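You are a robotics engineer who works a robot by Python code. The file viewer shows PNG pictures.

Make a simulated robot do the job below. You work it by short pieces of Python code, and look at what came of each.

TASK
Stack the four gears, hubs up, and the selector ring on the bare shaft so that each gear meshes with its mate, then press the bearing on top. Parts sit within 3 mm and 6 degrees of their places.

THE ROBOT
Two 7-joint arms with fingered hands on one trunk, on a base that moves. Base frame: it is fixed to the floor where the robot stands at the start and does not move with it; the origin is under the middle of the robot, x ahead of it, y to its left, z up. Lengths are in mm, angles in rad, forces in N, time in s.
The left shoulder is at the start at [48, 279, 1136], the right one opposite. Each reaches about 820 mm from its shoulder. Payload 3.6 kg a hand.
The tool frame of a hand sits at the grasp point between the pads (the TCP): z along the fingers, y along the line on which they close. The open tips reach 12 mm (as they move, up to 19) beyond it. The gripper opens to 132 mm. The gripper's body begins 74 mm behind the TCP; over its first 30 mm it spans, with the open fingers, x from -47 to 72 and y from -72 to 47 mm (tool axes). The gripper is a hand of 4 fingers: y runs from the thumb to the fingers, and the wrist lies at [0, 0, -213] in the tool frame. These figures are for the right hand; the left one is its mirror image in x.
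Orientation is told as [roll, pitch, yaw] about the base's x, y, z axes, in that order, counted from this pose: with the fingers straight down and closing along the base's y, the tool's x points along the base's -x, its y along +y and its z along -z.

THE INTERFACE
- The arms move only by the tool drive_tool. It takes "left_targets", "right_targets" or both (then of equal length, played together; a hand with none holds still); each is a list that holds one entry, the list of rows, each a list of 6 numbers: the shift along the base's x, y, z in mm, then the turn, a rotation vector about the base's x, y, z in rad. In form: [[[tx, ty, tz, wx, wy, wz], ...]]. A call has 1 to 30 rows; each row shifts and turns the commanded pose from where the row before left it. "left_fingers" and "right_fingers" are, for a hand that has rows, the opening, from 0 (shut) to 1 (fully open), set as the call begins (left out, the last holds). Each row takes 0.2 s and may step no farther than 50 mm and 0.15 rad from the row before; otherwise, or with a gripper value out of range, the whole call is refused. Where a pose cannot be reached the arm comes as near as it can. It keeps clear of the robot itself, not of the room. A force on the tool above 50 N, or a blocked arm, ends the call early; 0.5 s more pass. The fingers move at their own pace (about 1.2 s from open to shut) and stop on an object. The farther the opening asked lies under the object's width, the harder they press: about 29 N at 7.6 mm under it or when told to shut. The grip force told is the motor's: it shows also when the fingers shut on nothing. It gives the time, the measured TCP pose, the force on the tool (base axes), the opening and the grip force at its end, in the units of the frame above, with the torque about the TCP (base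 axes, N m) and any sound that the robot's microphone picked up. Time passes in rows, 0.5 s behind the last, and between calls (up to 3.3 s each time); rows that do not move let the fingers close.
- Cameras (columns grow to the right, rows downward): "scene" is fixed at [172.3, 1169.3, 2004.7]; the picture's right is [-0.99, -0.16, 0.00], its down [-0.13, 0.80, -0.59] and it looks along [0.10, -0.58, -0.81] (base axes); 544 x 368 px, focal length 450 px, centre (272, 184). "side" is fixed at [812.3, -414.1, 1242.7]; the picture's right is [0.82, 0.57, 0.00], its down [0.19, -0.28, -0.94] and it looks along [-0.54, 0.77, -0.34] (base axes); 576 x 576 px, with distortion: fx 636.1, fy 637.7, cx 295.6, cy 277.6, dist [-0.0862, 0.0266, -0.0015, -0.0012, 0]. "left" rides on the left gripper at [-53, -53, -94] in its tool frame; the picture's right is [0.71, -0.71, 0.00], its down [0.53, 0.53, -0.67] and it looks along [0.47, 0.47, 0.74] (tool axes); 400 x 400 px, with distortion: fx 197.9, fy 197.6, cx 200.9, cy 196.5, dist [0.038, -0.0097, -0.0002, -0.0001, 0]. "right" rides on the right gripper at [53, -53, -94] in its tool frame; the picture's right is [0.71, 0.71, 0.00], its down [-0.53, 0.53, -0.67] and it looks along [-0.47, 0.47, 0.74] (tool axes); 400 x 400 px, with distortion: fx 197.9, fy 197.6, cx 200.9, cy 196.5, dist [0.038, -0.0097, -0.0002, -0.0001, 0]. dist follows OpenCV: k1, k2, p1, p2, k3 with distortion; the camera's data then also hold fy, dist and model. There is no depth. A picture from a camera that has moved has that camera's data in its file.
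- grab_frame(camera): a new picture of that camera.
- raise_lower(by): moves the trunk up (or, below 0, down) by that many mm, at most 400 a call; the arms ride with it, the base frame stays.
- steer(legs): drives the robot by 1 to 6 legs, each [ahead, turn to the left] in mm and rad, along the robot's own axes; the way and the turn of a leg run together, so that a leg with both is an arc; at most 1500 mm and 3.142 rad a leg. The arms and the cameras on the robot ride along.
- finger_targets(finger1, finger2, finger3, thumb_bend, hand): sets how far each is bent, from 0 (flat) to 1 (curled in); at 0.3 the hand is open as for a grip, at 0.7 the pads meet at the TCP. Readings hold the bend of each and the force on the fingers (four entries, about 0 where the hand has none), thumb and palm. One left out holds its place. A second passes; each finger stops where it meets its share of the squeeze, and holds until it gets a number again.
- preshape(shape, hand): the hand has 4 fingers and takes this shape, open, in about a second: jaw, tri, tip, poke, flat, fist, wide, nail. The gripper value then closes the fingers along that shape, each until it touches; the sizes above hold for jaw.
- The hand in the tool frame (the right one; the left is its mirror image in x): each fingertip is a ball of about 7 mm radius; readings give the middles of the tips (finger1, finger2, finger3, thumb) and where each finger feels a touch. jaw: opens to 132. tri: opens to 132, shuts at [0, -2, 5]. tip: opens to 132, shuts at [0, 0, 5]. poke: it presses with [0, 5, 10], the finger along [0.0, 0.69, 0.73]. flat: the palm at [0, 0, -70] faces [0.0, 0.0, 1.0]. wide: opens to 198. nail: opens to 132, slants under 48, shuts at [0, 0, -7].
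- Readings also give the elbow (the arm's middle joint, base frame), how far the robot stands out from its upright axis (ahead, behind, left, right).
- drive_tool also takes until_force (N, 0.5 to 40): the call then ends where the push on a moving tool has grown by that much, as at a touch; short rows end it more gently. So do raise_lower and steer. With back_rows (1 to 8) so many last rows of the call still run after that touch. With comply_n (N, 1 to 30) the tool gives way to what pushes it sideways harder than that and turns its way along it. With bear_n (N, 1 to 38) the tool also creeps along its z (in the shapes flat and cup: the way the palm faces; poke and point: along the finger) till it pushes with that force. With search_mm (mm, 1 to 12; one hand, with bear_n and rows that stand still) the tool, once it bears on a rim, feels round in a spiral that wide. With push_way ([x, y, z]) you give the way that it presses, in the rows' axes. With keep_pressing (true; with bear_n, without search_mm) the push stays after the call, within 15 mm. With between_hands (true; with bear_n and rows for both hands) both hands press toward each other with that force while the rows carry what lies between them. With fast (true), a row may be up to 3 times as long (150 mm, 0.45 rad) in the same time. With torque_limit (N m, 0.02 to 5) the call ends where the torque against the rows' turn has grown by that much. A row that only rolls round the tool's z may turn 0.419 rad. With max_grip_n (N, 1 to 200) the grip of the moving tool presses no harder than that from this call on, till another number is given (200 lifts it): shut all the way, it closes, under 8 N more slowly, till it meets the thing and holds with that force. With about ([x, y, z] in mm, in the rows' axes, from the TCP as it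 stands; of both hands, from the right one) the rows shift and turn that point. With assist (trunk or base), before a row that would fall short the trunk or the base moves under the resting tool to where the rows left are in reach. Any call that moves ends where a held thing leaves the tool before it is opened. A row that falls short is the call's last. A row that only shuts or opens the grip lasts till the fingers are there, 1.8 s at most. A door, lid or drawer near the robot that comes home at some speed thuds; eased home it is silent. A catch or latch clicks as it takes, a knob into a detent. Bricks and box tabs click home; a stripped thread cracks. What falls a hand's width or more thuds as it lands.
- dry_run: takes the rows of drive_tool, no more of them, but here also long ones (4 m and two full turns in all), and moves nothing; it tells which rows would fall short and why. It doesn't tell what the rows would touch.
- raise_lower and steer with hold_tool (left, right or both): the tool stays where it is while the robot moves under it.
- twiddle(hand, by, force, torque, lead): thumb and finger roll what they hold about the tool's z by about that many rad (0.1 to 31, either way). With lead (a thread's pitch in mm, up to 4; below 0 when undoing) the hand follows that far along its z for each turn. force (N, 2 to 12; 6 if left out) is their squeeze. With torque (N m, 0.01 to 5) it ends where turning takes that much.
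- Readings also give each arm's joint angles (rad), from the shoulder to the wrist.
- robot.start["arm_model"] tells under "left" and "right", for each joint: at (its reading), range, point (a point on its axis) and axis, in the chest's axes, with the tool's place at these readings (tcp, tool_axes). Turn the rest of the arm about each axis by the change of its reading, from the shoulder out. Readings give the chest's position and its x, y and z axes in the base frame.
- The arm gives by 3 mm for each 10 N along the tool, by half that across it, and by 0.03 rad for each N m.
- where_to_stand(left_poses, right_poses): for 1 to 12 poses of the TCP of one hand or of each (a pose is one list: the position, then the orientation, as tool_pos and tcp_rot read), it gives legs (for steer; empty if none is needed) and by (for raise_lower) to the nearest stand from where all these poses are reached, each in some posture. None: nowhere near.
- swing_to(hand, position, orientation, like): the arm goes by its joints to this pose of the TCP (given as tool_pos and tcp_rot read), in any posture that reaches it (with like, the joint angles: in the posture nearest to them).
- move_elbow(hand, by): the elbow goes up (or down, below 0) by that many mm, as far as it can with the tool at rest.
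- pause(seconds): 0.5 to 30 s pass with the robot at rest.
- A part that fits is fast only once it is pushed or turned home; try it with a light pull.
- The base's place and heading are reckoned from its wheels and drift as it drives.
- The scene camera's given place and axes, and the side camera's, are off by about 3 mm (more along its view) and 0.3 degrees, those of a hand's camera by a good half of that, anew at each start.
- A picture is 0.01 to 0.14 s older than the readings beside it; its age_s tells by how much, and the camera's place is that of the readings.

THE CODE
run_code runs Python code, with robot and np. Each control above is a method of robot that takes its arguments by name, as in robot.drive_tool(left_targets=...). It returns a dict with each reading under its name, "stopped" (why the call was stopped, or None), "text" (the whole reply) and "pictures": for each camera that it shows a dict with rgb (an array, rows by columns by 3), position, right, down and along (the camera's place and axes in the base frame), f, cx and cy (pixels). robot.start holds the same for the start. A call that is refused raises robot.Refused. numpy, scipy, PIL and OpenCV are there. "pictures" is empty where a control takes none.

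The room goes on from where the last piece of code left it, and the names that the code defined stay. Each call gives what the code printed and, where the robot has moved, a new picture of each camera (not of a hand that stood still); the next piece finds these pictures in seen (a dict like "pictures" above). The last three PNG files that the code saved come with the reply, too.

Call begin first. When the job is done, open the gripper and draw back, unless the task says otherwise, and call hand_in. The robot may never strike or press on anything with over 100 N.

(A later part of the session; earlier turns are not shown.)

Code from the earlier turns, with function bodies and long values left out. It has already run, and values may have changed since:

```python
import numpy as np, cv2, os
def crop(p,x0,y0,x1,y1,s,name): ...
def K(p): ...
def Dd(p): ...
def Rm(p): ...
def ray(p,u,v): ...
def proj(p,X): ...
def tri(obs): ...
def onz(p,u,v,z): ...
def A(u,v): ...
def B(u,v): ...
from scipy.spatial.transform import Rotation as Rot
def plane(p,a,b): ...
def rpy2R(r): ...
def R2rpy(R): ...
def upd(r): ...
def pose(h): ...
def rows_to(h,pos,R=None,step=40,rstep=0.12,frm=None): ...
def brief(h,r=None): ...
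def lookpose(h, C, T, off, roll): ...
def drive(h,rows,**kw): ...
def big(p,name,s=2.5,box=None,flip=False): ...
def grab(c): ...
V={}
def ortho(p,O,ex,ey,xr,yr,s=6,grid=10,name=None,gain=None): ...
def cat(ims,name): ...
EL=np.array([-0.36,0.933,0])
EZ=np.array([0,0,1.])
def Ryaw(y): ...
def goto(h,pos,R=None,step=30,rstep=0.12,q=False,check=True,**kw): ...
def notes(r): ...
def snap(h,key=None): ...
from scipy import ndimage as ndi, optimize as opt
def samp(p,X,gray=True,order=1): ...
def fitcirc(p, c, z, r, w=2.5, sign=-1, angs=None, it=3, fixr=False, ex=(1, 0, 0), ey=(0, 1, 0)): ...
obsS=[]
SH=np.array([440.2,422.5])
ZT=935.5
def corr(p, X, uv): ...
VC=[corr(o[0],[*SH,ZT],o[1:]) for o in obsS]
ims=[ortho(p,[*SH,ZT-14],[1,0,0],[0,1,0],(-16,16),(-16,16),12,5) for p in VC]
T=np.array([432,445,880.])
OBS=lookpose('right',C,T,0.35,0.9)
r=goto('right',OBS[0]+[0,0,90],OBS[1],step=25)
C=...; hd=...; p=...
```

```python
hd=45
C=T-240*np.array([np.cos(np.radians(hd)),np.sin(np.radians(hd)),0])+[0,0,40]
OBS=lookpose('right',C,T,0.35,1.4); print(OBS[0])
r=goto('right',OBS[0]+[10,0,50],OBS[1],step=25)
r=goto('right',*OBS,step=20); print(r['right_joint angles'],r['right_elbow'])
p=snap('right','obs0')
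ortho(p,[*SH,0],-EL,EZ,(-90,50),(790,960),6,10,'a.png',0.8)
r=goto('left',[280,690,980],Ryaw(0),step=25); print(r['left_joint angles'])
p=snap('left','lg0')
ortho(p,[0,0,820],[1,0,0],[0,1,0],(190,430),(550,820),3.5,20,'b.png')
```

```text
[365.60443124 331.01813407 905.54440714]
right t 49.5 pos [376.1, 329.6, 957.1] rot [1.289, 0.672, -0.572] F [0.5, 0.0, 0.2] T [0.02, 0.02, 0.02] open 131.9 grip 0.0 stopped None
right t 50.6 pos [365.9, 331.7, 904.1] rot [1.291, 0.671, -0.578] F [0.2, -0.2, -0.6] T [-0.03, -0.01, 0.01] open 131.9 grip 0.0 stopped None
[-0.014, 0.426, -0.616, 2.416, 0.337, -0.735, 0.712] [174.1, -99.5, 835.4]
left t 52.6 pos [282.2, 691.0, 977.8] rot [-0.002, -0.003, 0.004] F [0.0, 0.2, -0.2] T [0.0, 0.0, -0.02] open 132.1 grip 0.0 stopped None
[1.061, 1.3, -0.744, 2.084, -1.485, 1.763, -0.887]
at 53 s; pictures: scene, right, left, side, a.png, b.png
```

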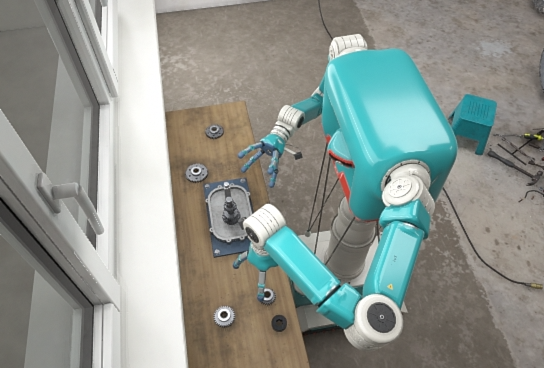

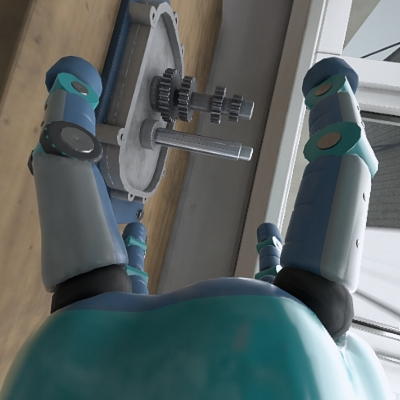

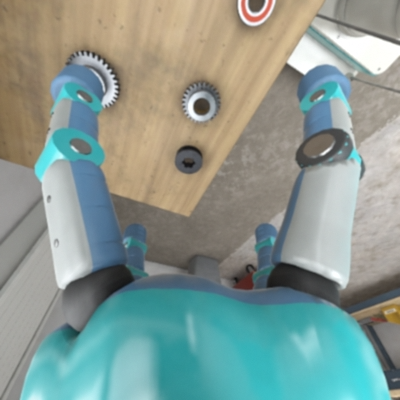

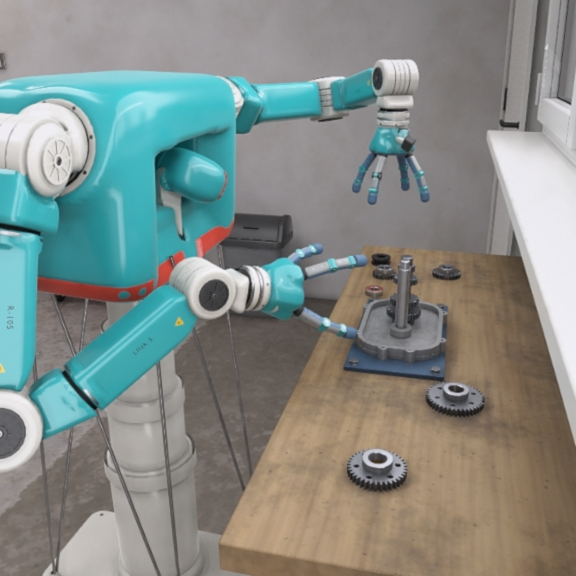

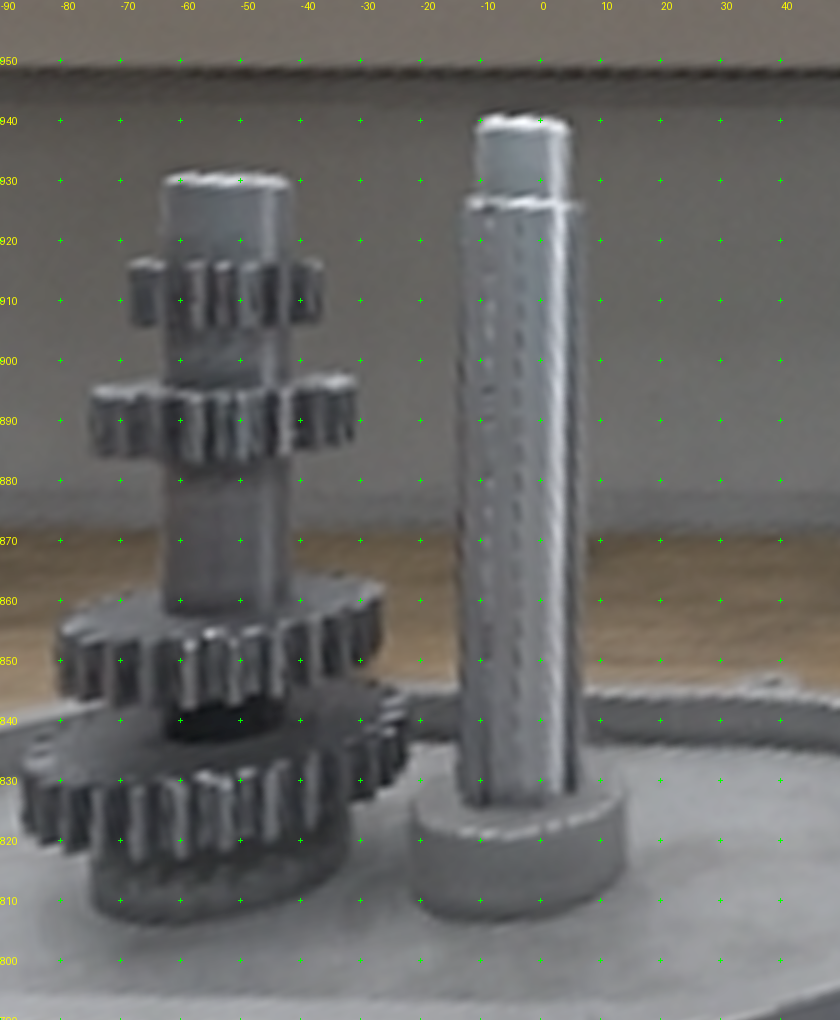

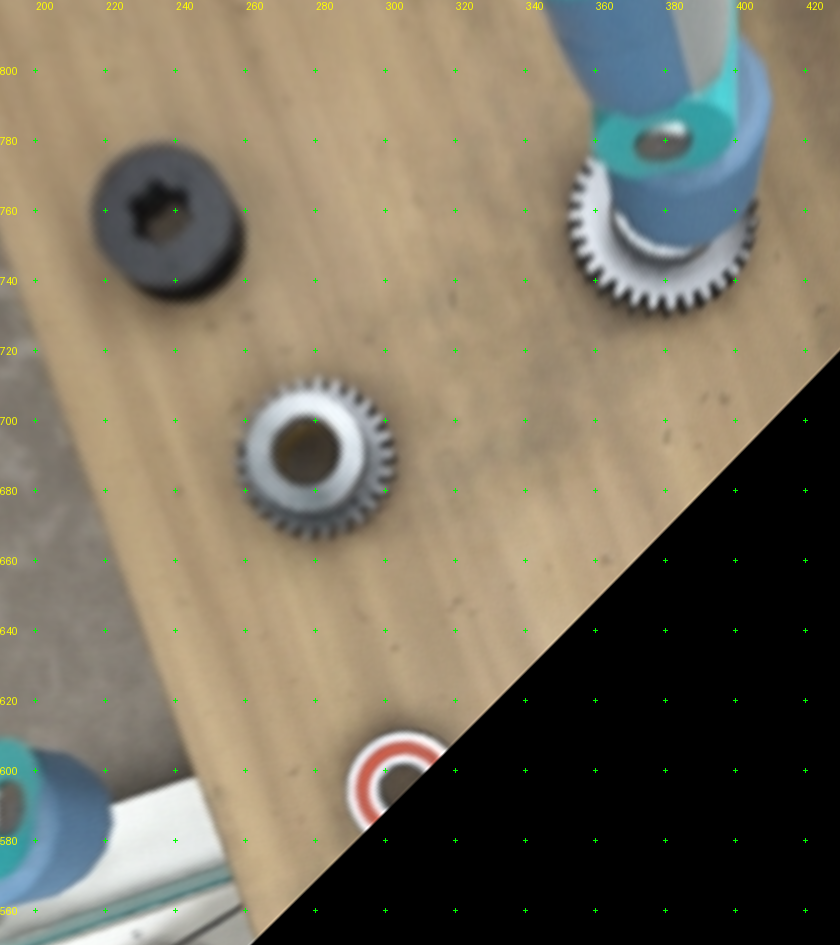

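```python
Z6=[0.]*6
def fingers(h,v,n=2,**kw):
    r=upd(robot.drive_tool(**{h+'_targets':[[Z6]*n],h+'_fingers':v},**kw)); notes(r); return r
for v in (0.25,0.4,0.55):
    r=fingers('left',v,6); print(v,r['left_opening'],r['left_fingertips'],r['left_bend'])
    if v==0.25:
        s=grab('side'); pp,_=pose('left'); d=np.r_[pp[:2]-s['position'][:2],0];d/=np.linalg.norm(d)
        ortho(s,pp,np.cross(d,EZ),EZ,(-90,90),(-30,140),5,10,'a.png')
G1=np.array([277.5,691.5])
ims=[]
for i,yw in enumerate((-1.2,0,1.147,2.2)):
    r=goto('left',[*G1,900 if i==0 else 855],Ryaw(yw),step=20,rstep=0.15)
    if i==0: r=goto('left',[*G1,855],Ryaw(yw),step=15)
    p=snap('left','lg1_%d'%i)
    ims.append(ortho(p,[*G1,820],[1,0,0],[0,1,0],(-32,32),(-32,32),6,10))
cat(ims,'b.png')
```

```text
0.25 32.5 [[-23.4, 0.5, 5.2], [0.6, 23.5, 5.8], [23.1, 0.1, 5.1], [0.5, -23.1, 5.9]] [0.6, 0.6, 0.6, 0.6]
0.4 51.8 [[-33.3, 0.0, 4.6], [0.3, 33.0, 5.0], [32.3, 0.0, 5.2], [-0.5, -33.1, 5.7]] [0.54, 0.54, 0.54, 0.54]
0.55 72.0 [[-41.9, 0.3, 4.8], [-0.2, 42.3, 4.8], [43.1, 1.0, 4.3], [-0.1, -43.4, 6.0]] [0.48, 0.48, 0.48, 0.48]
left t 61.4 pos [274.5, 689.9, 901.6] rot [-0.001, -0.002, -1.202] F [0.1, 0.5, 0.4] T [-0.01, 0.05, 0.01] open 72.0 grip 0.0 stopped None
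left t 62.5 pos [277.8, 691.8, 855.6] rot [-0.001, -0.004, -1.197] F [-0.1, 0.5, 0.5] T [-0.03, 0.0, -0.03] open 72.0 grip 0.0 stopped None
left t 64.5 pos [276.8, 691.6, 853.8] rot [0.0, 0.006, 0.003] F [0.0, 0.7, -0.1] T [0.01, -0.02, 0.01] open 72.0 grip 0.1 stopped None
left t 66.5 pos [279.6, 691.2, 854.0] rot [0.001, -0.002, 1.148] F [0.3, 0.3, 0.1] T [-0.02, 0.0, -0.02] open 72.0 grip 0.1 stopped None
left t 68.4 pos [275.9, 691.8, 854.5] rot [0.006, 0.002, 2.201] F [-0.1, -0.3, -0.8] T [-0.01, 0.04, -0.01] open 72.0 grip 0.1 stopped None
at 68 s; pictures: scene, left, side, a.png, b.png
```

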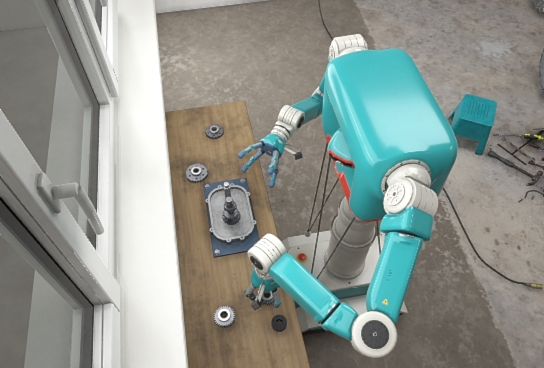

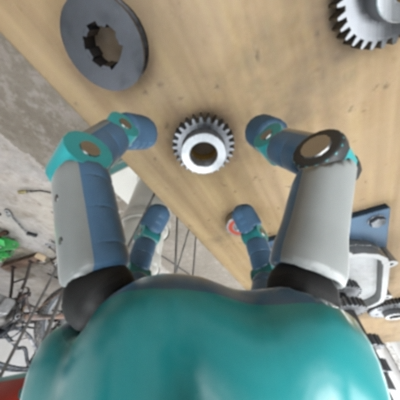

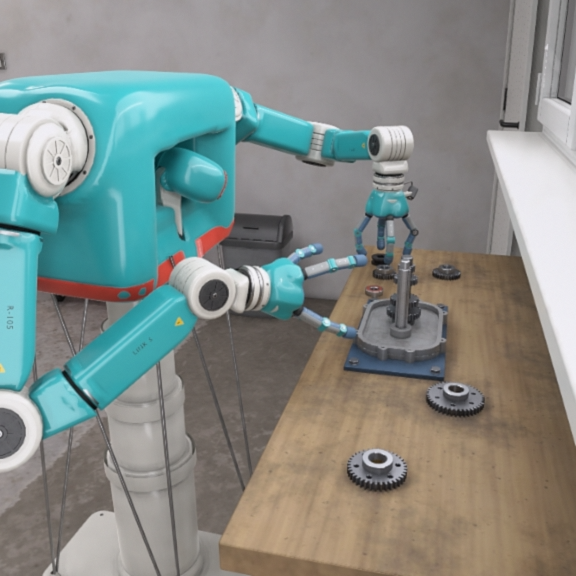

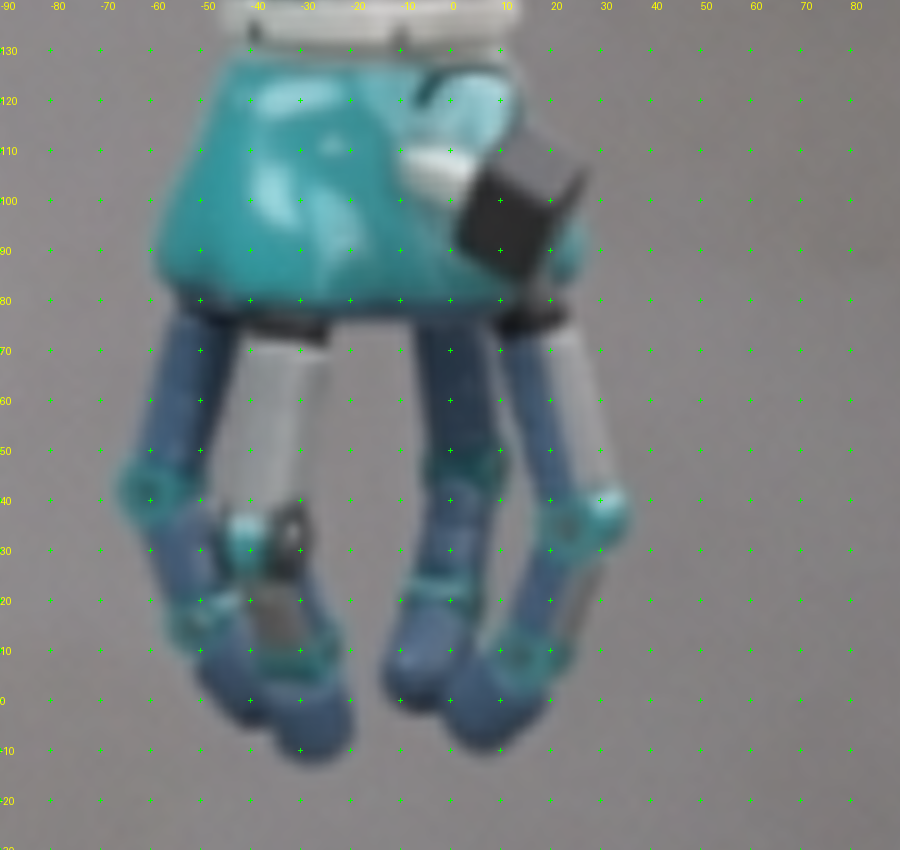

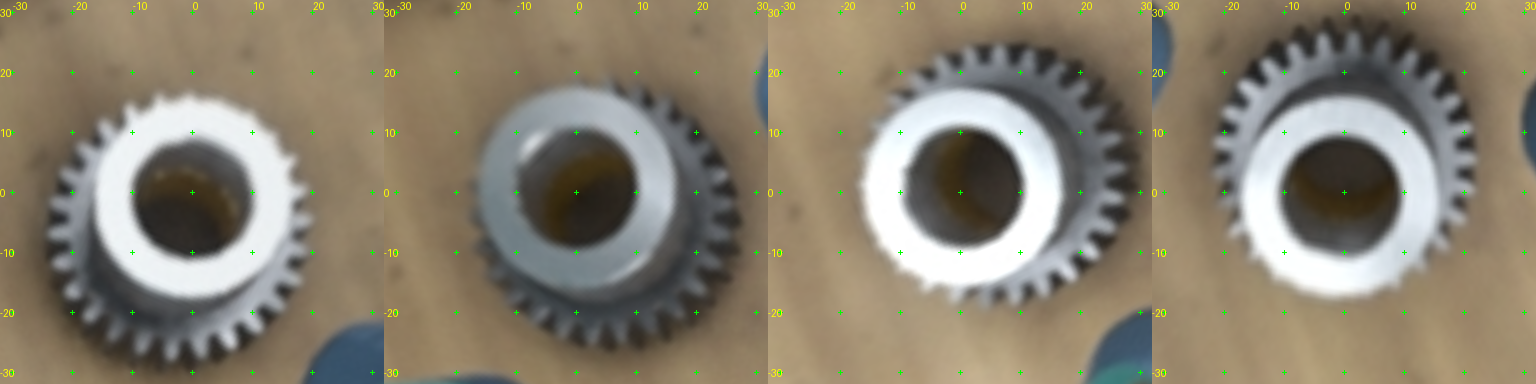

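```python
obs=[]
for i in range(4):
    p=V['lg1_%d'%i]; c,rr,e=fitcirc(p,G1,820,10.2,sign=1); obs.append((p,*proj(p,[*c,820])[0])); print(c.round(2),round(rr,2),round(e,2))
X,e=tri(obs);print(X,e)
LG=[corr(o[0],X,o[1:]) for o in obs]
def ringsig(p,c,z,r,a):
    Xs=np.stack([c[0]+r*np.cos(a),c[1]+r*np.sin(a),np.full_like(a,z)],-1); return samp(p,Xs,True,3)
def teeth(p,c,z,r,a0,a1,Ns):
    a=np.radians(np.arange(a0,a1,0.25)); s=np.mean([ringsig(p,c,z,r+d,a) for d in(-.3,0,.3)],0)
    s=s-ndi.gaussian_filter1d(s,4*360/np.mean(Ns)/2); s=s*np.hanning(len(s))**0.5
    F=[np.sum(s*np.exp(1j*N*a))/len(a) for N in Ns]; k=int(np.argmax(np.abs(F)))
    return Ns[k],abs(F[k]),np.degrees(np.angle(F[k])/Ns[k])
def camhead(p,c): return np.degrees(np.arctan2(p['position'][1]-c[1],p['position'][0]-c[0]))
for p in LG:
    h=camhead(p,X)
    print([np.round(teeth(p,X,X[2]-11,r,h-100,h+100,np.arange(20,36)),1) for r in (21,22,23)])
obsM=[]
for i in range(6):
    p=VC[i]; c,rr,e=fitcirc(p,[422.8,469.5],926,8.5); obsM.append((p,*proj(p,[*c,926])[0]))
XM,e=tri(obsM);print(XM,e,np.linalg.norm(XM[:2]-SH),np.degrees(np.arctan2(*(XM[:2]-SH)[::-1])))
ims=[ortho(VC[i],[*XM[:2],ZT-102.5],[1,0,0],[0,1,0],(-40,40),(-60,40),6,10) for i in (0,3,5)];cat(ims,'a.png')
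```

```text
[277.52 690.4 ] 10.0 0.1
[277.71 692.23] 10.01 0.1
[278.   692.34] 10.07 0.1
[276.86 690.88] 10.12 0.01
[277.47989893 691.5453222  819.69241687] [array([0.7, 1. ]), array([ 0.9, -0.6]), array([0.8, 0.7]), array([ 0.7, -1.1])]
[array([25. , 13.7, -6.8]), array([25. , 16. , -6.8]), array([25. , 12.6, -6.8])]
[array([25. ,  6. ,  4.9]), array([25. ,  7.4,  4.9]), array([25. ,  6.4,  5. ])]
[array([25. , 13.3,  3.2]), array([25. , 14.3,  3.2]), array([25. , 11.2,  3.2])]
[array([25. , 14.5, -0.2]), array([25. , 16.1, -0.1]), array([25. , 12.7, -0.1])]
[423.10217488 469.79366457 925.82453061] [array([-0. , -0.1]), array([0.1, 0.3]), array([0.1, 0. ]), array([-0.3, -0.2]), array([-0.3,  0.4]), array([ 0.4, -0.5])] 50.28942565020712 109.87617188688044
at 68 s; pictures: a.png
```

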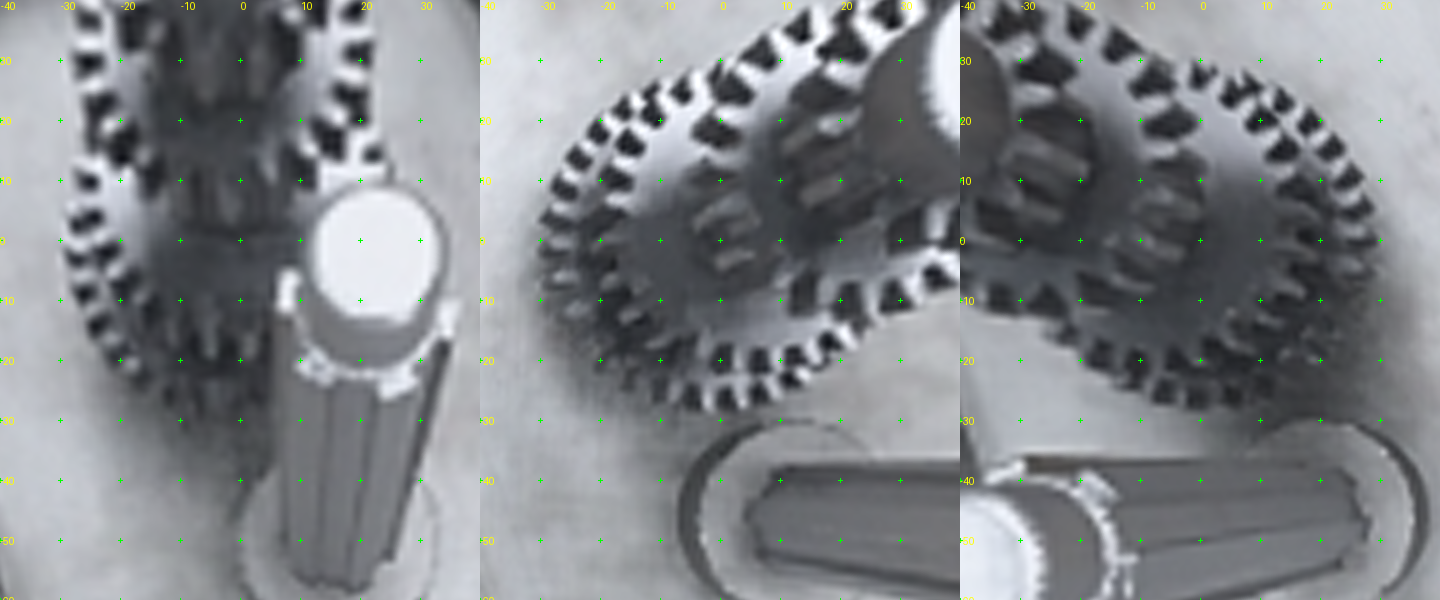

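```python
G1=X[:2].copy(); ZH=X[2]
for dz in (7,8,9,10,11):
    print(dz,[np.round(teeth(p,X,ZH-dz,22,camhead(p,X)-100,camhead(p,X)+100,np.array([26])),1)[1:] for p in LG])
MA=XM[:2].copy()
for i,(a0,a1) in ((3,(-130,-50)),(3,(110,190)),(5,(-110,-30)),(5,(0,70)),(2,(-90,0)),(2,(140,230))):
    for z in (831,833,835):
        print(i,a0,z,[np.round(teeth(VC[i],MA,z,r,a0,a1,np.arange(28,42)),1) for r in (27.5,28.5)],np.round(teeth(VC[i],MA,z,28,a0,a1,np.array([34])),1))
ims=[ortho(VC[i],[*XM[:2],833],[1,0,0],[0,1,0],(-35,35),(-40,35),8,10,gain=0.7) for i in (2,3,5)];cat(ims,'a.png')
```

```text
7 [array([6.4, 2.2]), array([2.6, 2.1]), array([6.1, 4.7]), array([7.4, 2.6])]
8 [array([11.7,  2.7]), array([5. , 2.8]), array([11.2,  4.2]), array([12.8,  2.9])]
9 [array([15.2,  2.9]), array([6.8, 3. ]), array([14.4,  3.9]), array([16.1,  3. ])]
10 [array([15.9,  3. ]), array([7.6, 3.1]), array([14.9,  3.7]), array([16.5,  3.1])]
11 [array([13.7,  3.1]), array([6.9, 3.2]), array([12.8,  3.5]), array([14. ,  3.2])]
3 -130 831 [array([29. , 16. , -5.9]), array([29. ,  6.2, -5.2])] [34.   5.2  3.7]
3 -130 833 [array([29. , 16.2,  5.1]), array([29. ,  6.4,  6. ])] [34.   5.9  2.1]
3 -130 835 [array([29. , 16.1,  3.8]), array([29. ,  6.7,  4.7])] [34.   6.7  0.6]
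3 110 831 [array([30. , 26.6, -0.6]), array([30. , 18.8, -1.5])] [34.  13.9 -4.8]
3 110 833 [array([30. , 27. ,  0.7]), array([30. , 18.5, -0.2])] [34.  14.2 -3.4]
3 110 835 [array([31. , 27.1, -5. ]), array([30. , 18.4,  1.1])] [34.  14.8 -2.1]
5 -110 831 [array([28. ,  3.8,  3.9]), array([28. ,  1.5,  4.7])] [34.   0.5 -0.7]
5 -110 833 [array([29. ,  4.4,  2.3]), array([28. ,  2.1,  5.5])] [34.   0.4  1.1]
5 -110 835 [array([29. ,  4.5,  3.4]), array([29. ,  2.8,  3.7])] [34.   0.7  3.1]
5 0 831 [array([30. , 19.4, -5.6]), array([29. , 11.3,  5.8])] [34.   8.  -0.5]
5 0 833 [array([30. , 20.2,  4.8]), array([29. , 12. ,  4.6])] [34.   9.1 -1.9]
5 0 835 [array([30. , 21.2,  3.3]), array([29. , 12.2,  3.2])] [34.   9.7 -3.4]
2 -90 831 [array([29. , 26.5, -6.2]), array([29. , 15.7, -6. ])] [34.   7.1 -1.1]
2 -90 833 [array([30. , 27. ,  2.7]), array([29. , 15.7,  4.8])] [34.   8.1 -3.2]
2 -90 835 [array([30. , 26.6,  1. ]), array([29. , 15.9,  3.1])] [34.   9.8 -5.2]
2 140 831 [array([29. , 15.7,  5.6]), array([28. ,  8.6, -0.9])] [34.   1.7 -0.6]
2 140 833 [array([29. , 16.3, -5.2]), array([28. ,  8.4,  0.6])] [34.   3.1  1.4]
2 140 835 [array([29. , 16.3, -3.5]), array([29. ,  8.5, -3.8])] [34.   5.   3.2]
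at 68 s; pictures: a.png
```

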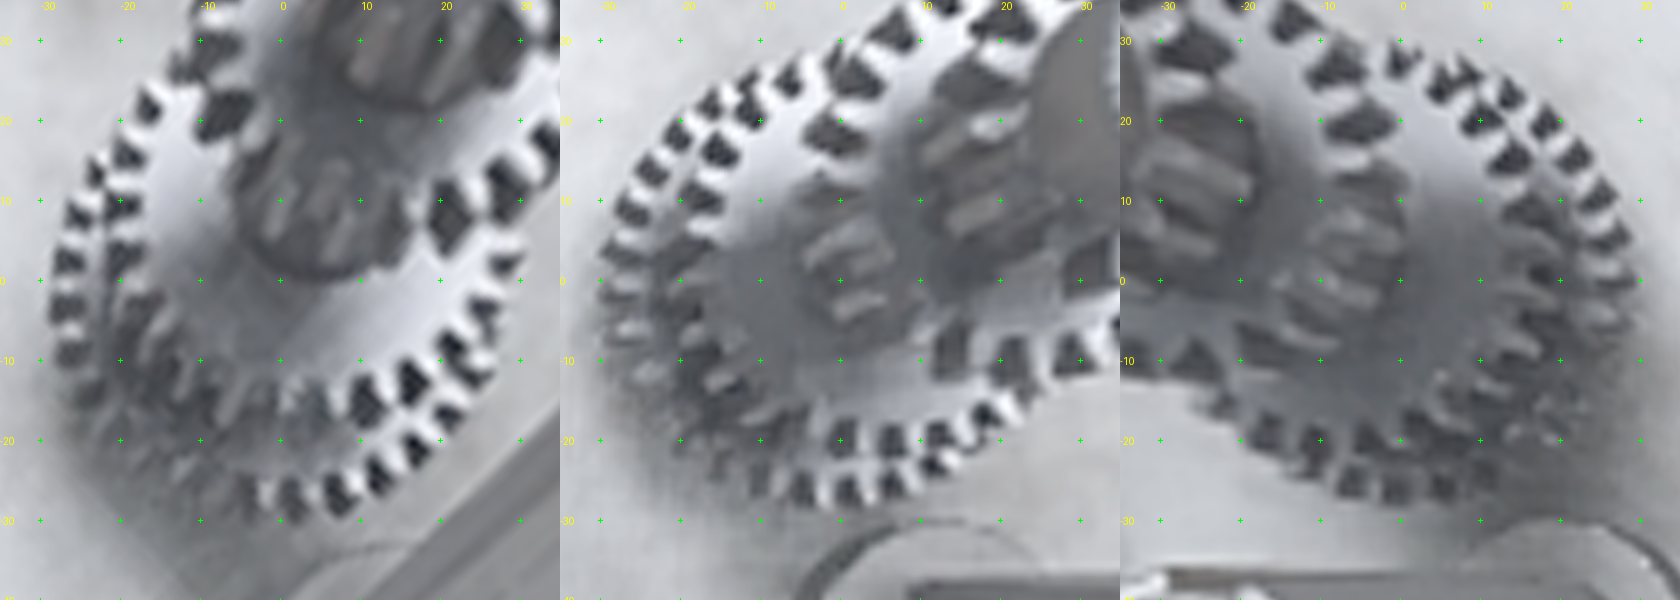

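```python
import time; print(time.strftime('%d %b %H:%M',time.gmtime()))
r=goto('left',[*G1,990],Ryaw(1.147),step=25,rstep=0.15)
r=goto('left',[*SH,990],Ryaw(1.147),step=25)
obsL=[]
for i,yw in enumerate((1.147,-0.424,-1.6,2.5,1.147)):
    r=goto('left',[*SH,965],Ryaw(yw),step=15,rstep=0.15)
    r=upd(robot.pause(seconds=0.5))
    p=snap('left','ls%d'%i)
    c,rr,e=fitcirc(p,SH,937,7,w=4); print(c.round(2),round(rr,2),round(e,2),(p['tR'].T@(p['position']-p['tp'])).round(1), r['left_joint angles']); obsL.append((p,*proj(p,[*c,937])[0]))
XL,e=tri(obsL);print(XL,e)
cat([ortho(o[0],[*SH,937],[1,0,0],[0,1,0],(-20,20),(-20,20),7,10) for o in obsL],'a.png')
p=snap('right'); ortho(p,[*SH,0],-EL,EZ,(-90,90),(900,1060),5,10,'b.png',0.8)
```

```text
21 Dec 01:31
left t 70.6 pos [277.5, 691.6, 990.0] rot [-0.004, -0.005, 1.143] F [-0.4, 0.0, -0.4] T [-0.04, 0.01, 0.0] open 72.0 grip 0.1 stopped None
left t 73.7 pos [440.4, 422.4, 990.9] rot [-0.001, -0.001, 1.144] F [0.2, 0.0, -0.1] T [-0.02, -0.01, 0.02] open 72.0 grip 0.0 stopped None
left t 74.4 pos [442.2, 424.3, 964.6] rot [-0.003, 0.0, 1.145] F [-0.4, -0.6, -0.5] T [0.04, -0.03, -0.01] open 72.0 grip 0.0 stopped None
[439.61 421.15] 6.64 0.15 [-52.2 -53.1 -93.1] [1.56, 0.419, -1.131, 1.452, -1.6, 1.703, 0.578]
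left t 77.5 pos [438.0, 422.4, 964.7] rot [0.0, 0.003, -0.421] F [-0.3, 0.7, -0.3] T [0.0, -0.01, 0.02] open 72.0 grip 0.0 stopped None
[440.64 422.15] 6.62 0.15 [-53.1 -52.6 -92.4] [1.574, 0.428, -1.152, 1.466, -1.581, 1.689, -0.974]
left t 80.0 pos [440.5, 422.4, 965.2] rot [-0.004, 0.001, -1.604] F [0.0, 0.0, 0.0] T [0.01, 0.02, -0.01] open 72.0 grip 0.1 stopped None
[440.02 420.69] 6.48 0.16 [-54.1 -54.4 -91. ] [1.581, 0.426, -1.164, 1.456, -1.574, 1.679, -2.164]
Traceback (most recent call last):
  File "code23", line 7, in <module>
    r=goto('left',[*SH,965],Ryaw(yw),step=15,rstep=0.15)
  File "code11", line 6, in goto
    if 'every row is in reach' not in t: raise RuntimeError(t)
                                         ^^^^^^^^^^^^^^^^^^^^^
RuntimeError: left hand would fall short: row 7, 8, 9, 10, 11, 12, 13, 14, 15 (row 7: joint 7 at its end (1 is at the shoulder); short by 0.0 mm and 0.14 rad; another posture of the arm reaches the last pose; with assist the robot looks for a place from which the rows are in reach)
left fingertips at the last pose, as now bent (base frame): [[407.0, 447.0, 960.0], [415.0, 388.0, 960.0], [475.0, 396.0, 960.0], [466.0, 456.0, 959.0]]
at 80 s; pictures: scene, left, side
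```

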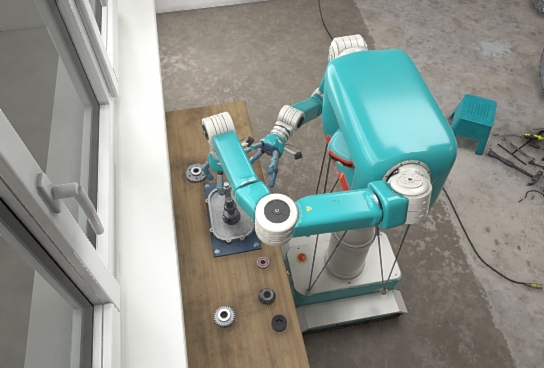

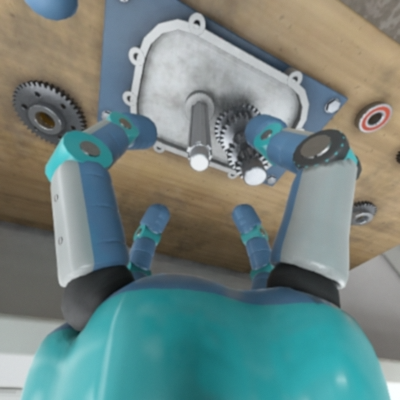

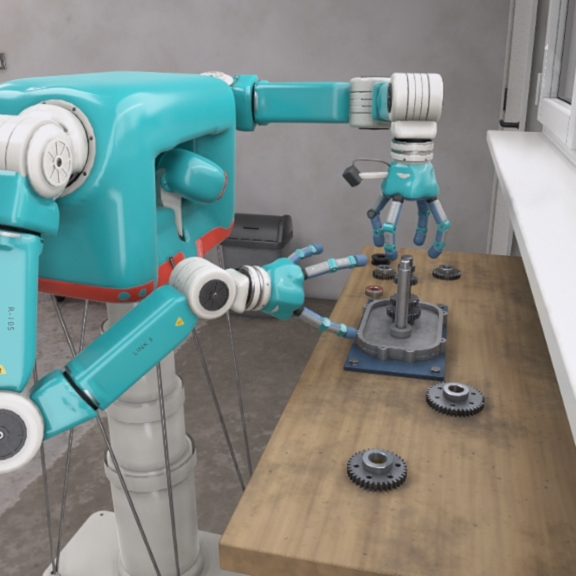

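```python
# commanded-pose tracker
TR={}
def treset(h):
    p,R=pose(h); TR[h]=dict(p=p.copy(),R=R.copy(),n=1)
def tstep(h,rows,fuse=True):
    t=TR[h]
    for w in rows:
        t['p']=t['p']+np.array(w[:3]); t['R']=Rot.from_rotvec(w[3:]).as_matrix()@t['R']
    p,R=pose(h); dp=p-t['p']; dw=Rot.from_matrix(R@t['R'].T).as_rotvec()
    if fuse:
        t['n']=min(t['n']+1,8); t['p']=t['p']+dp/t['n']; t['R']=Rot.from_rotvec(dw/t['n']).as_matrix()@t['R']
    return dp,dw
def mv(h,pos=None,R=None,step=20,rstep=0.12,d=None,fuse=True,check=True,hold=0,q=False,**kw):
    t=TR[h]
    if pos is None: pos=t['p']+(np.zeros(3) if d is None else np.array(d,float))
    rows=rows_to(h,pos,R,step,rstep,frm=(t['p'],t['R']))+[Z6]*hold
    assert len(rows)<=30
    if check:
        tx=robot.dry_run(**{h+'_targets':[rows]})['text']
        if 'every row is in reach' not in tx: raise RuntimeError(tx)
    r=drive(h,rows,**kw)
    if r['stopped'] or 'bear_n' in kw or 'comply_n' in kw:
        Rk=t['R']; treset(h); dp=dw=np.zeros(3)
    else: dp,dw=tstep(h,rows,fuse)
    if not q: print(h,'t',r['time_s'],'cmd',TR[h]['p'].round(1),'err',dp.round(1),(dw*1000).round(),'F',r[h+'_wrist_force'],'T',r[h+'_ft_torque'],'op',r[h+'_opening'],'g',r[h+'_grasp_force'],r['stopped'])
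    notes(r); return r
treset('left');treset('right')
for i,yw in enumerate((0.4,2.3,1.7,1.147)):
    r=mv('left',[*SH,965],Ryaw(yw),step=15,rstep=0.15,hold=2)
    p=snap('left','ls%d'%(i+3)); p['cp'],p['cR']=TR['left']['p'].copy(),TR['left']['R'].copy()
    c,rr,e=fitcirc(p,SH,937,7,w=4); print(c.round(2),round(rr,2),round(e,2),(p['tR'].T@(p['position']-p['tp'])).round(1),(p['cR'].T@(p['position']-p['cp'])).round(1)); obsL.append((p,*proj(p,[*c,937])[0]))
XL,e=tri(obsL);print(XL,e)
p=snap('right'); ortho(p,[*SH,0],-EL,EZ,(-90,90),(900,1060),5,10,'b.png',0.8)
```

```text
left t 83.7 cmd [440.2 421.9 965.2] err [-0.1 -1.2  0.3] [3. 5. 2.] F [0.1, -0.4, -1.0] T [-0.01, 0.02, -0.01] op 72.0 g 0.0 None
[439.75 419.8 ] 6.63 0.18 [-52.3 -54.  -91.6] [-52.2 -54.7 -91.6]
left t 86.8 cmd [440.4 422.6 965. ] err [0.6 0.2 0.1] [-6.  2. -1.] F [-0.6, -0.6, -0.5] T [-0.01, 0.0, 0.02] op 72.0 g 0.0 None
[439.93 421.49] 6.49 0.17 [-53.  -53.6 -92.1] [-53.  -54.4 -91.9]
left t 88.1 cmd [440.3 422.5 965.1] err [0.3 0.  0.5] [-3.  1. -1.] F [0.5, -0.5, -0.2] T [-0.01, -0.01, 0.01] op 72.0 g 0.1 None
[440.2  421.01] 6.56 0.2 [-52.4 -53.8 -92.2] [-52.5 -54.1 -92.4]
left t 89.4 cmd [440.4 422.5 965.1] err [0.9 0.2 0.7] [-1. -6. -1.] F [-0.3, -0.1, 0.1] T [-0.03, 0.01, -0.02] op 72.0 g 0.0 None
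[439.13 421.04] 6.63 0.15 [-51.2 -52.7 -92.2] [-51.4 -52.9 -93.1]
[439.98233287 421.02343879 937.20354716] [array([ 0.3, -0.2]), array([ 1.5, -0.9]), array([0.4, 0.4]), array([-1.7,  0.5]), array([0.1, 0.7]), array([-0.2,  0.3]), array([ 0.4, -0.8])]
at 89 s; pictures: scene, left, side, b.png
```

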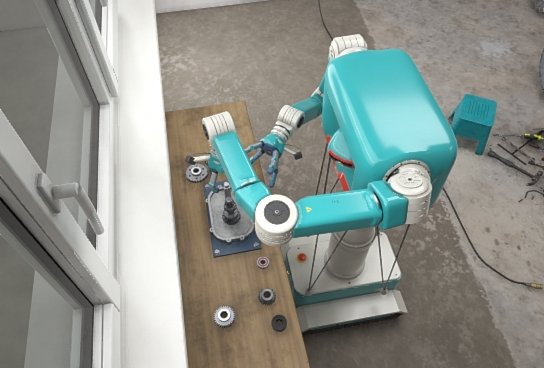

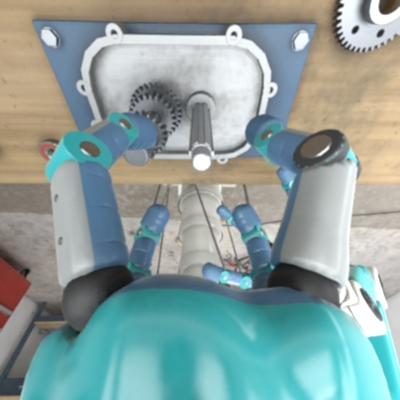

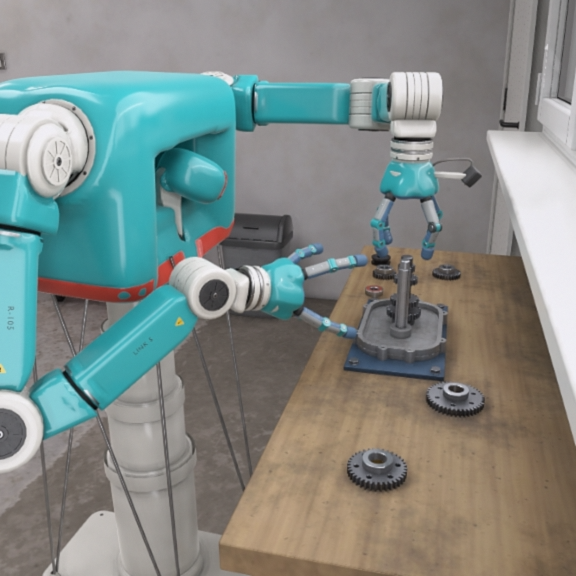

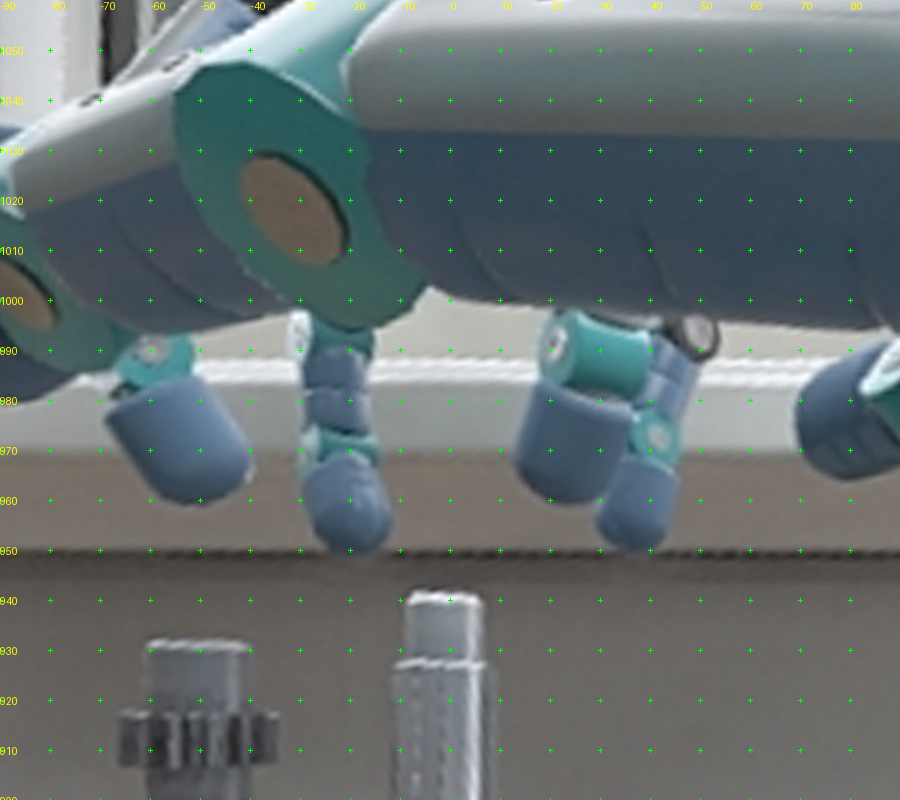

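```python
SHL=XL[:2].copy()
YI=np.radians(109.9-45)
Y0=YI-np.radians(5.1)
r=mv('left',[*SH,990],Ryaw(Y0))
r=mv('left',[*G1,990],Ryaw(Y0),step=25)
r=mv('left',[*G1,850],Ryaw(Y0),step=15,hold=2)
p=snap('left'); c,rr,e=fitcirc(p,G1,819.7,10.2,sign=1); print(c,rr,e)
ortho(p,[*G1,819.7],[1,0,0],[0,1,0],(-40,40),(-40,40),6,10,'a.png')
if np.linalg.norm(c-G1)<2 and e<0.3:
    r=mv('left',[*G1,820],None,step=10)
    r=mv('left',[*G1,806],None,step=1,until_force=3)
    print(r['text'])
```

```text
left t 90.3 cmd [440.2 422.2 990.2] err [ 0.1 -1.8  1.1] [-2. -3. -1.] F [0.4, -0.5, 0.4] T [0.01, -0.05, -0.02] op 72.0 g 0.1 None
left t 93.3 cmd [277.3 691.6 990. ] err [-1.   0.4  0.1] [-2. -2. -1.] F [0.3, -0.7, 0.4] T [0.01, 0.01, -0.01] op 72.1 g 0.0 None
left t 95.7 cmd [277.3 691.6 850. ] err [-1.3  0.2  0.1] [-4.  3. -1.] F [0.8, -0.2, 0.6] T [0.0, 0.02, -0.02] op 72.1 g 0.0 None
[278.16034233 691.21017602] 10.089222835571226 0.09901312863539147
left t 96.8 cmd [277.3 691.4 820. ] err [-1.7 -1.3  0.4] [-3.  3. -1.] F [-0.7, -0.3, 0.1] T [0.03, -0.02, 0.0] op 72.1 g 0.2 None
left t 99.8 cmd [277.4 690.  812.6] err [0. 0. 0.] [0. 0. 0.] F [-0.9, -0.5, 1.8] T [0.01, 0.05, 0.01] op 72.4 g 0.1 stopped in row 12 (left hand): the force on the tool changed by as much as was asked; the commanded pose now lies on the row's line, as far along as the tool got
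  >> stopped in row 12 (left hand): the force on the tool changed by as much as was asked; the commanded pose now lies on the row's line, as far along as the tool got
time_s: 99.8
left_tool_pos: [277.4, 690.0, 812.6]
left_tcp_rot: [0.0, 0.003, 1.043]
left_wrist_force: [-0.9, -0.5, 1.8]
left_ft_torque: [0.01, 0.05, 0.01]
left_opening: 72.4
left_grasp_force: 0.1
left_shape: jaw
left_bend: [0.48, 0.48, 0.48, 0.48]
left_finger forces: [1.0, 0.3, 0.8, 0.0, 0.1, 0.0]
left_fingertips: [[-42.7, 0.5, 4.9], [-0.1, 42.9, 5.2], [43.1, 1.0, 4.3], [-0.1, -43.4, 6.0]]
left_touch: [[-43.7, 0.0, 12.5], [-0.2, 44.1, 13.9], [44.3, 0.5, 13.0], -]
left_joint angles: [0.96, 1.257, -1.162, 2.046, -1.789, 1.356, 0.145]
left_elbow: [40.7, 839.8, 1095.0]
right_tool_pos: [364.4, 331.8, 905.0]
right_tcp_rot: [1.292, 0.671, -0.58]
right_wrist_force: [0.3, -0.4, 0.5]
right_ft_torque: [-0.01, 0.0, 0.02]
right_opening: 131.9
right_grasp_force: 0.1
right_shape: jaw
right_bend: [0.3, 0.3, 0.3, 0.3]
right_finger forces: [0.0, 0.0, 0.0, 0.0, 0.0, 0.0]
right_fingertips: [[72.0, 0.0, 4.4], [0.0, 72.8, 4.3], [-71.9, 0.3, 4.9], [1.0, -72.2, 5.5]]
right_joint angles: [-0.01, 0.424, -0.613, 2.417, 0.34, -0.742, 0.712]
right_elbow: [174.5, -102.3, 830.8]
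left joints allow a turn about the tool's z of: [3.142, -3.142]
trunk travel left (down, up): [-401.0, 275.0]
robot x, y, heading: [11.0, 263.9, 0.328]
stands out: [497.0, 259.0, 608.0, 468.0]
chest position: [18.9, 264.0, 1123.8]
chest axes: [[0.9453, 0.3238, -0.0381], [-0.3241, 0.946, 0.0], [0.0361, 0.0123, 0.9993]]
stopped in row 12 (left hand): the force on the tool changed by as much as was asked; the commanded pose now lies on the row's line, as far along as the tool got
at 100 s; pictures: scene, left, side, a.png
```

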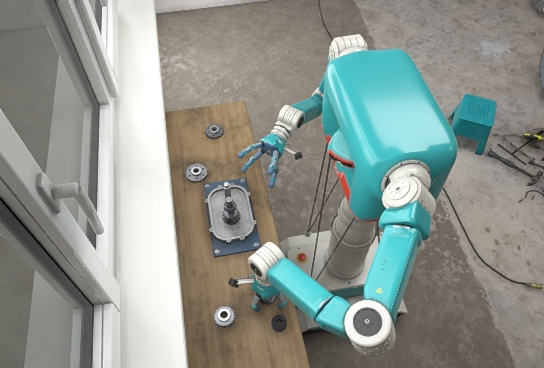

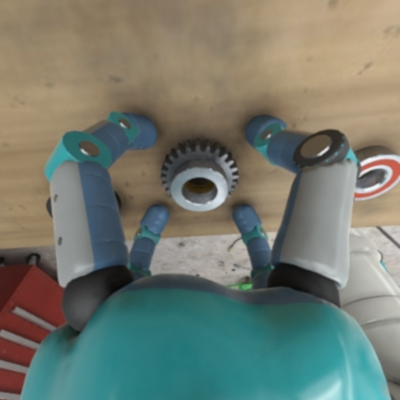

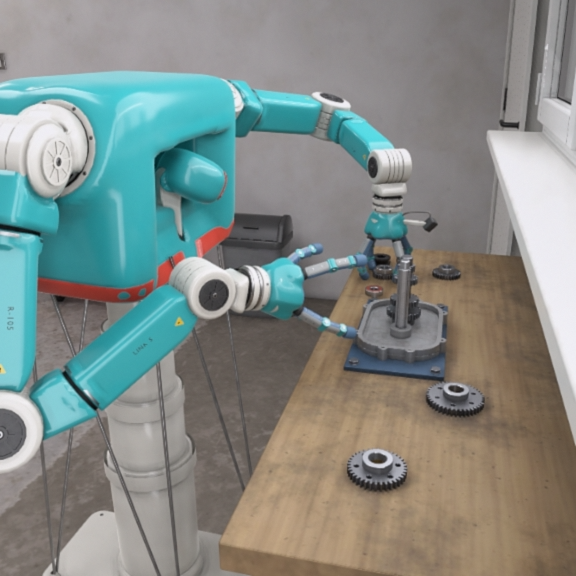

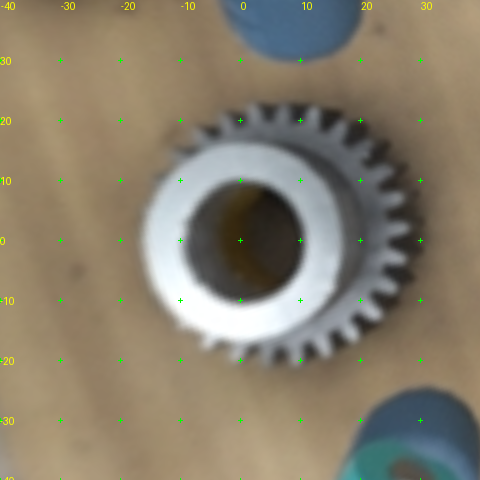

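```python
TR['left']=dict(p=np.array([277.3,691.3,812.4]),R=Ryaw(Y0),n=3)
r=mv('left',[*G1,823.2],None,step=5,hold=1)
r=fingers('left',0.0,7,max_grip_n=16); brief('left'); print(r['left_fingertips'],r['left_finger forces'],r.get('left_touch'))
r=mv('left',d=[0,0,30],step=6,hold=3); print(r['left_fingertips'],r['left_finger forces'],r.get('left_touch'))
# view in the tool frame
def toolcam(h,p):
    q=dict(p); c,Rc=CAMT[h]; q['position']=c; q['right'],q['down'],q['along']=Rc; return q
CAMT={}
for h in('left','right'):
    ps=[v for k,v in V.items() if 'tp' in v and (k.startswith('l') if h=='left' else k.startswith('r') or k.startswith('obs'))]
    c=np.mean([v['tR'].T@(v['position']-v['tp']) for v in ps],0); Rc=Rot.from_matrix([Rm(v)@v['tR'] for v in ps]).mean().as_matrix()
    CAMT[h]=(c,Rc); print(h,len(ps),c.round(2),Rc.round(3))
def cmdcam(h,p):
    q=dict(p); c,Rc=CAMT[h]; t=TR[h]; q['position']=t['p']+t['R']@c; q['right'],q['down'],q['along']=Rc@t['R'].T; return q
p=cmdcam('left',snap('left')); tp=TR['left']['p']
c,rr,e=fitcirc(p,tp[:2],tp[2]-3.2,10.2,sign=1); print(c-tp[:2],rr,e)
print(teeth(p,c,tp[2]-13,22,camhead(p,c)-35,camhead(p,c)+35,np.array([26])))
ortho(p,tp-[0,0,3.2],[1,0,0],[0,1,0],(-40,40),(-40,40),8,10,'a.png')
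```

```text
left t 100.9 cmd [277.4 691.7 823.7] err [-0.2  0.7  2. ] [-4.  3. -1.] F [-0.4, -0.3, -0.5] T [-0.01, 0.01, 0.0] op 72.7 g 0.1 None
left t 103.9 pos [277.2, 692.3, 824.7] rot [0.0, 0.003, 1.043] F [-0.3, 0.7, -0.1] T [0.0, -0.04, 0.03] open 28.3 grip 11.5 stopped None
[[-19.4, -1.1, 5.1], [0.0, 22.0, 4.4], [20.7, -0.1, 4.9], [0.0, -18.9, 4.9]] [11.0, 9.6, 9.4, 0.1, 9.9, 0.0] [[-16.3, 0.8, 5.4], [0.3, 18.3, 4.6], [15.4, 0.8, 5.3], [0.0, -14.9, 5.5]]
left t 106.0 cmd [277.3 691.6 853.8] err [-0.7 -0.4  0.6] [-3.  2. -1.] F [-0.1, -0.1, -1.4] T [-0.01, 0.01, 0.02] op 28.5 g 15.6 None
[[-19.4, -1.1, 5.1], [0.0, 22.0, 4.4], [19.8, -0.4, 4.9], [-0.1, -19.2, 3.6]] [15.2, 14.3, 13.4, 0.0, 14.8, 0.0] [[-15.7, 0.5, 4.7], [-0.5, 18.1, 5.0], [16.8, -0.6, 4.7], [0.0, -15.1, 4.1]]
left 12 [-52.65 -53.29 -92.55] [[ 0.707 -0.707 -0.   ]
 [ 0.526  0.526 -0.669]
 [ 0.473  0.473  0.744]]
right 7 [ 52.72 -53.37 -93.83] [[ 0.707  0.707  0.   ]
 [-0.526  0.526 -0.668]
 [-0.473  0.473  0.744]]
[0.27725251 1.08015254] 9.938768117956077 0.12459760509500661
(np.int64(26), np.float64(3.961318725978446), np.float64(4.069539375132395))
at 106 s; pictures: scene, left, side, a.png
```

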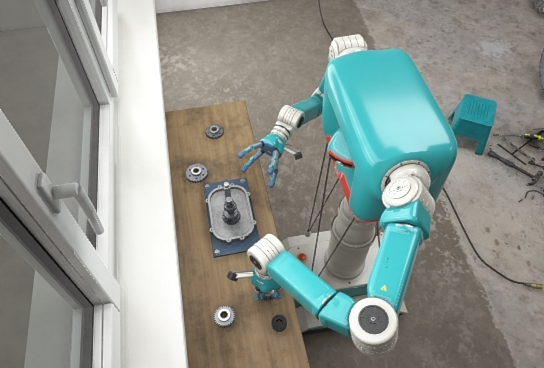

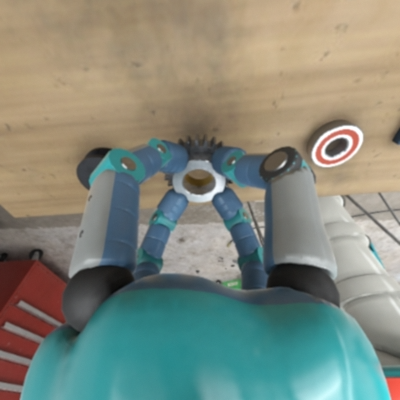

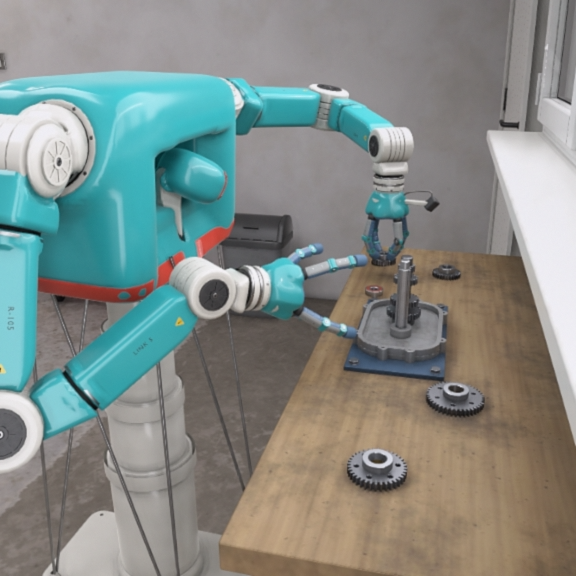

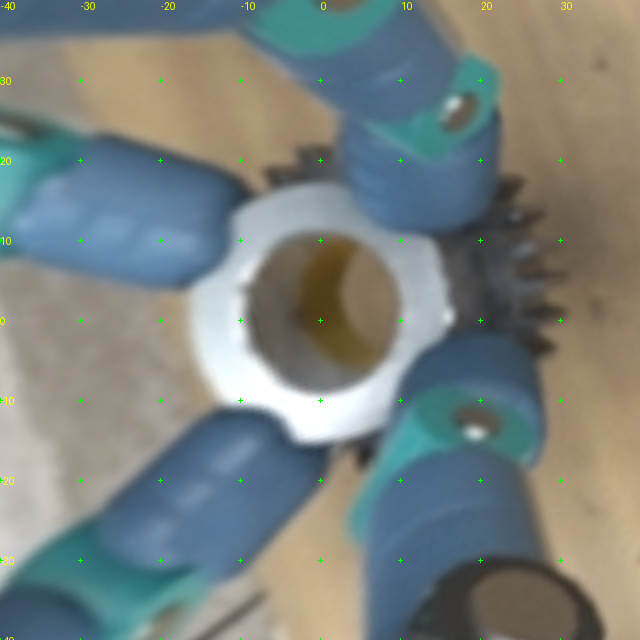

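```python
OFF=np.array([0.3,1.0])
r=mv('left',[*G1,1000],None,step=20)
r=mv('left',[*(SHL-OFF),1000],Ryaw(YI),step=20)
r=mv('left',[*(SHL-OFF),967],Ryaw(YI),step=8,hold=3)
def rview(name='b.png',zr=(800,990),s=5,xr=(-90,60),gain=0.8):
    p=snap('right'); p=dict(p)
    for k in('position','right','down','along'): p[k]=RC[k]
    return ortho(p,[*SH,0],-EL,EZ,xr,zr,s,10,name,gain)
RC=dict(V['obs0']); RC=corr(RC,[*SH,937.2],proj(RC,np.array([*SH,939.5])+3*EL)[0])
def lview(z,name='a.png',w=30,s=10,gain=None):
    p=cmdcam('left',snap('left')); return p,ortho(p,[*SHL,z],[1,0,0],[0,1,0],(-w,w),(-w,w),s,10,name,gain)
def sview(name='c.png',zr=(800,990),s=5,xr=(-50,50)):
    s_=corr(grab('side'),[*SH,937.2],(405,260.3)); d=np.r_[SH-s_['position'][:2],0];d/=np.linalg.norm(d)
    return ortho(s_,[*SH,0],np.cross(d,EZ),EZ,xr,zr,s,10,name,0.8)
p,I=lview(TR['left']['p'][2]-3.2); print(fitcirc(p,SHL,TR['left']['p'][2]-3.2,10.2,sign=1))
cat([rview(None),sview(None)],'b.png')
```

```text
left t 108.1 cmd [277.6 691.5 999.9] err [ 0.9 -0.2 -0.5] [-3.  2. -0.] F [0.2, -0.2, -1.1] T [-0.02, -0.01, -0.04] op 28.5 g 16.2 None
left t 111.9 cmd [ 439.3  420.1 1000.2] err [-2.4  0.4  1.2] [-2.  2.  1.] F [0.1, -0.4, -1.6] T [-0.01, 0.01, -0.01] op 28.1 g 16.1 None
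left t 114.0 cmd [439.6 419.8 966.8] err [-0.6 -1.7 -1.5] [-1.  2. -2.] F [-0.3, 0.1, -1.6] T [-0.01, 0.0, 0.0] op 28.5 g 16.6 None
(array([439.94750625, 420.95957984]), np.float64(9.81315164138856), np.float64(0.10759147472050845))
at 114 s; pictures: scene, left, side, a.png, b.png
```

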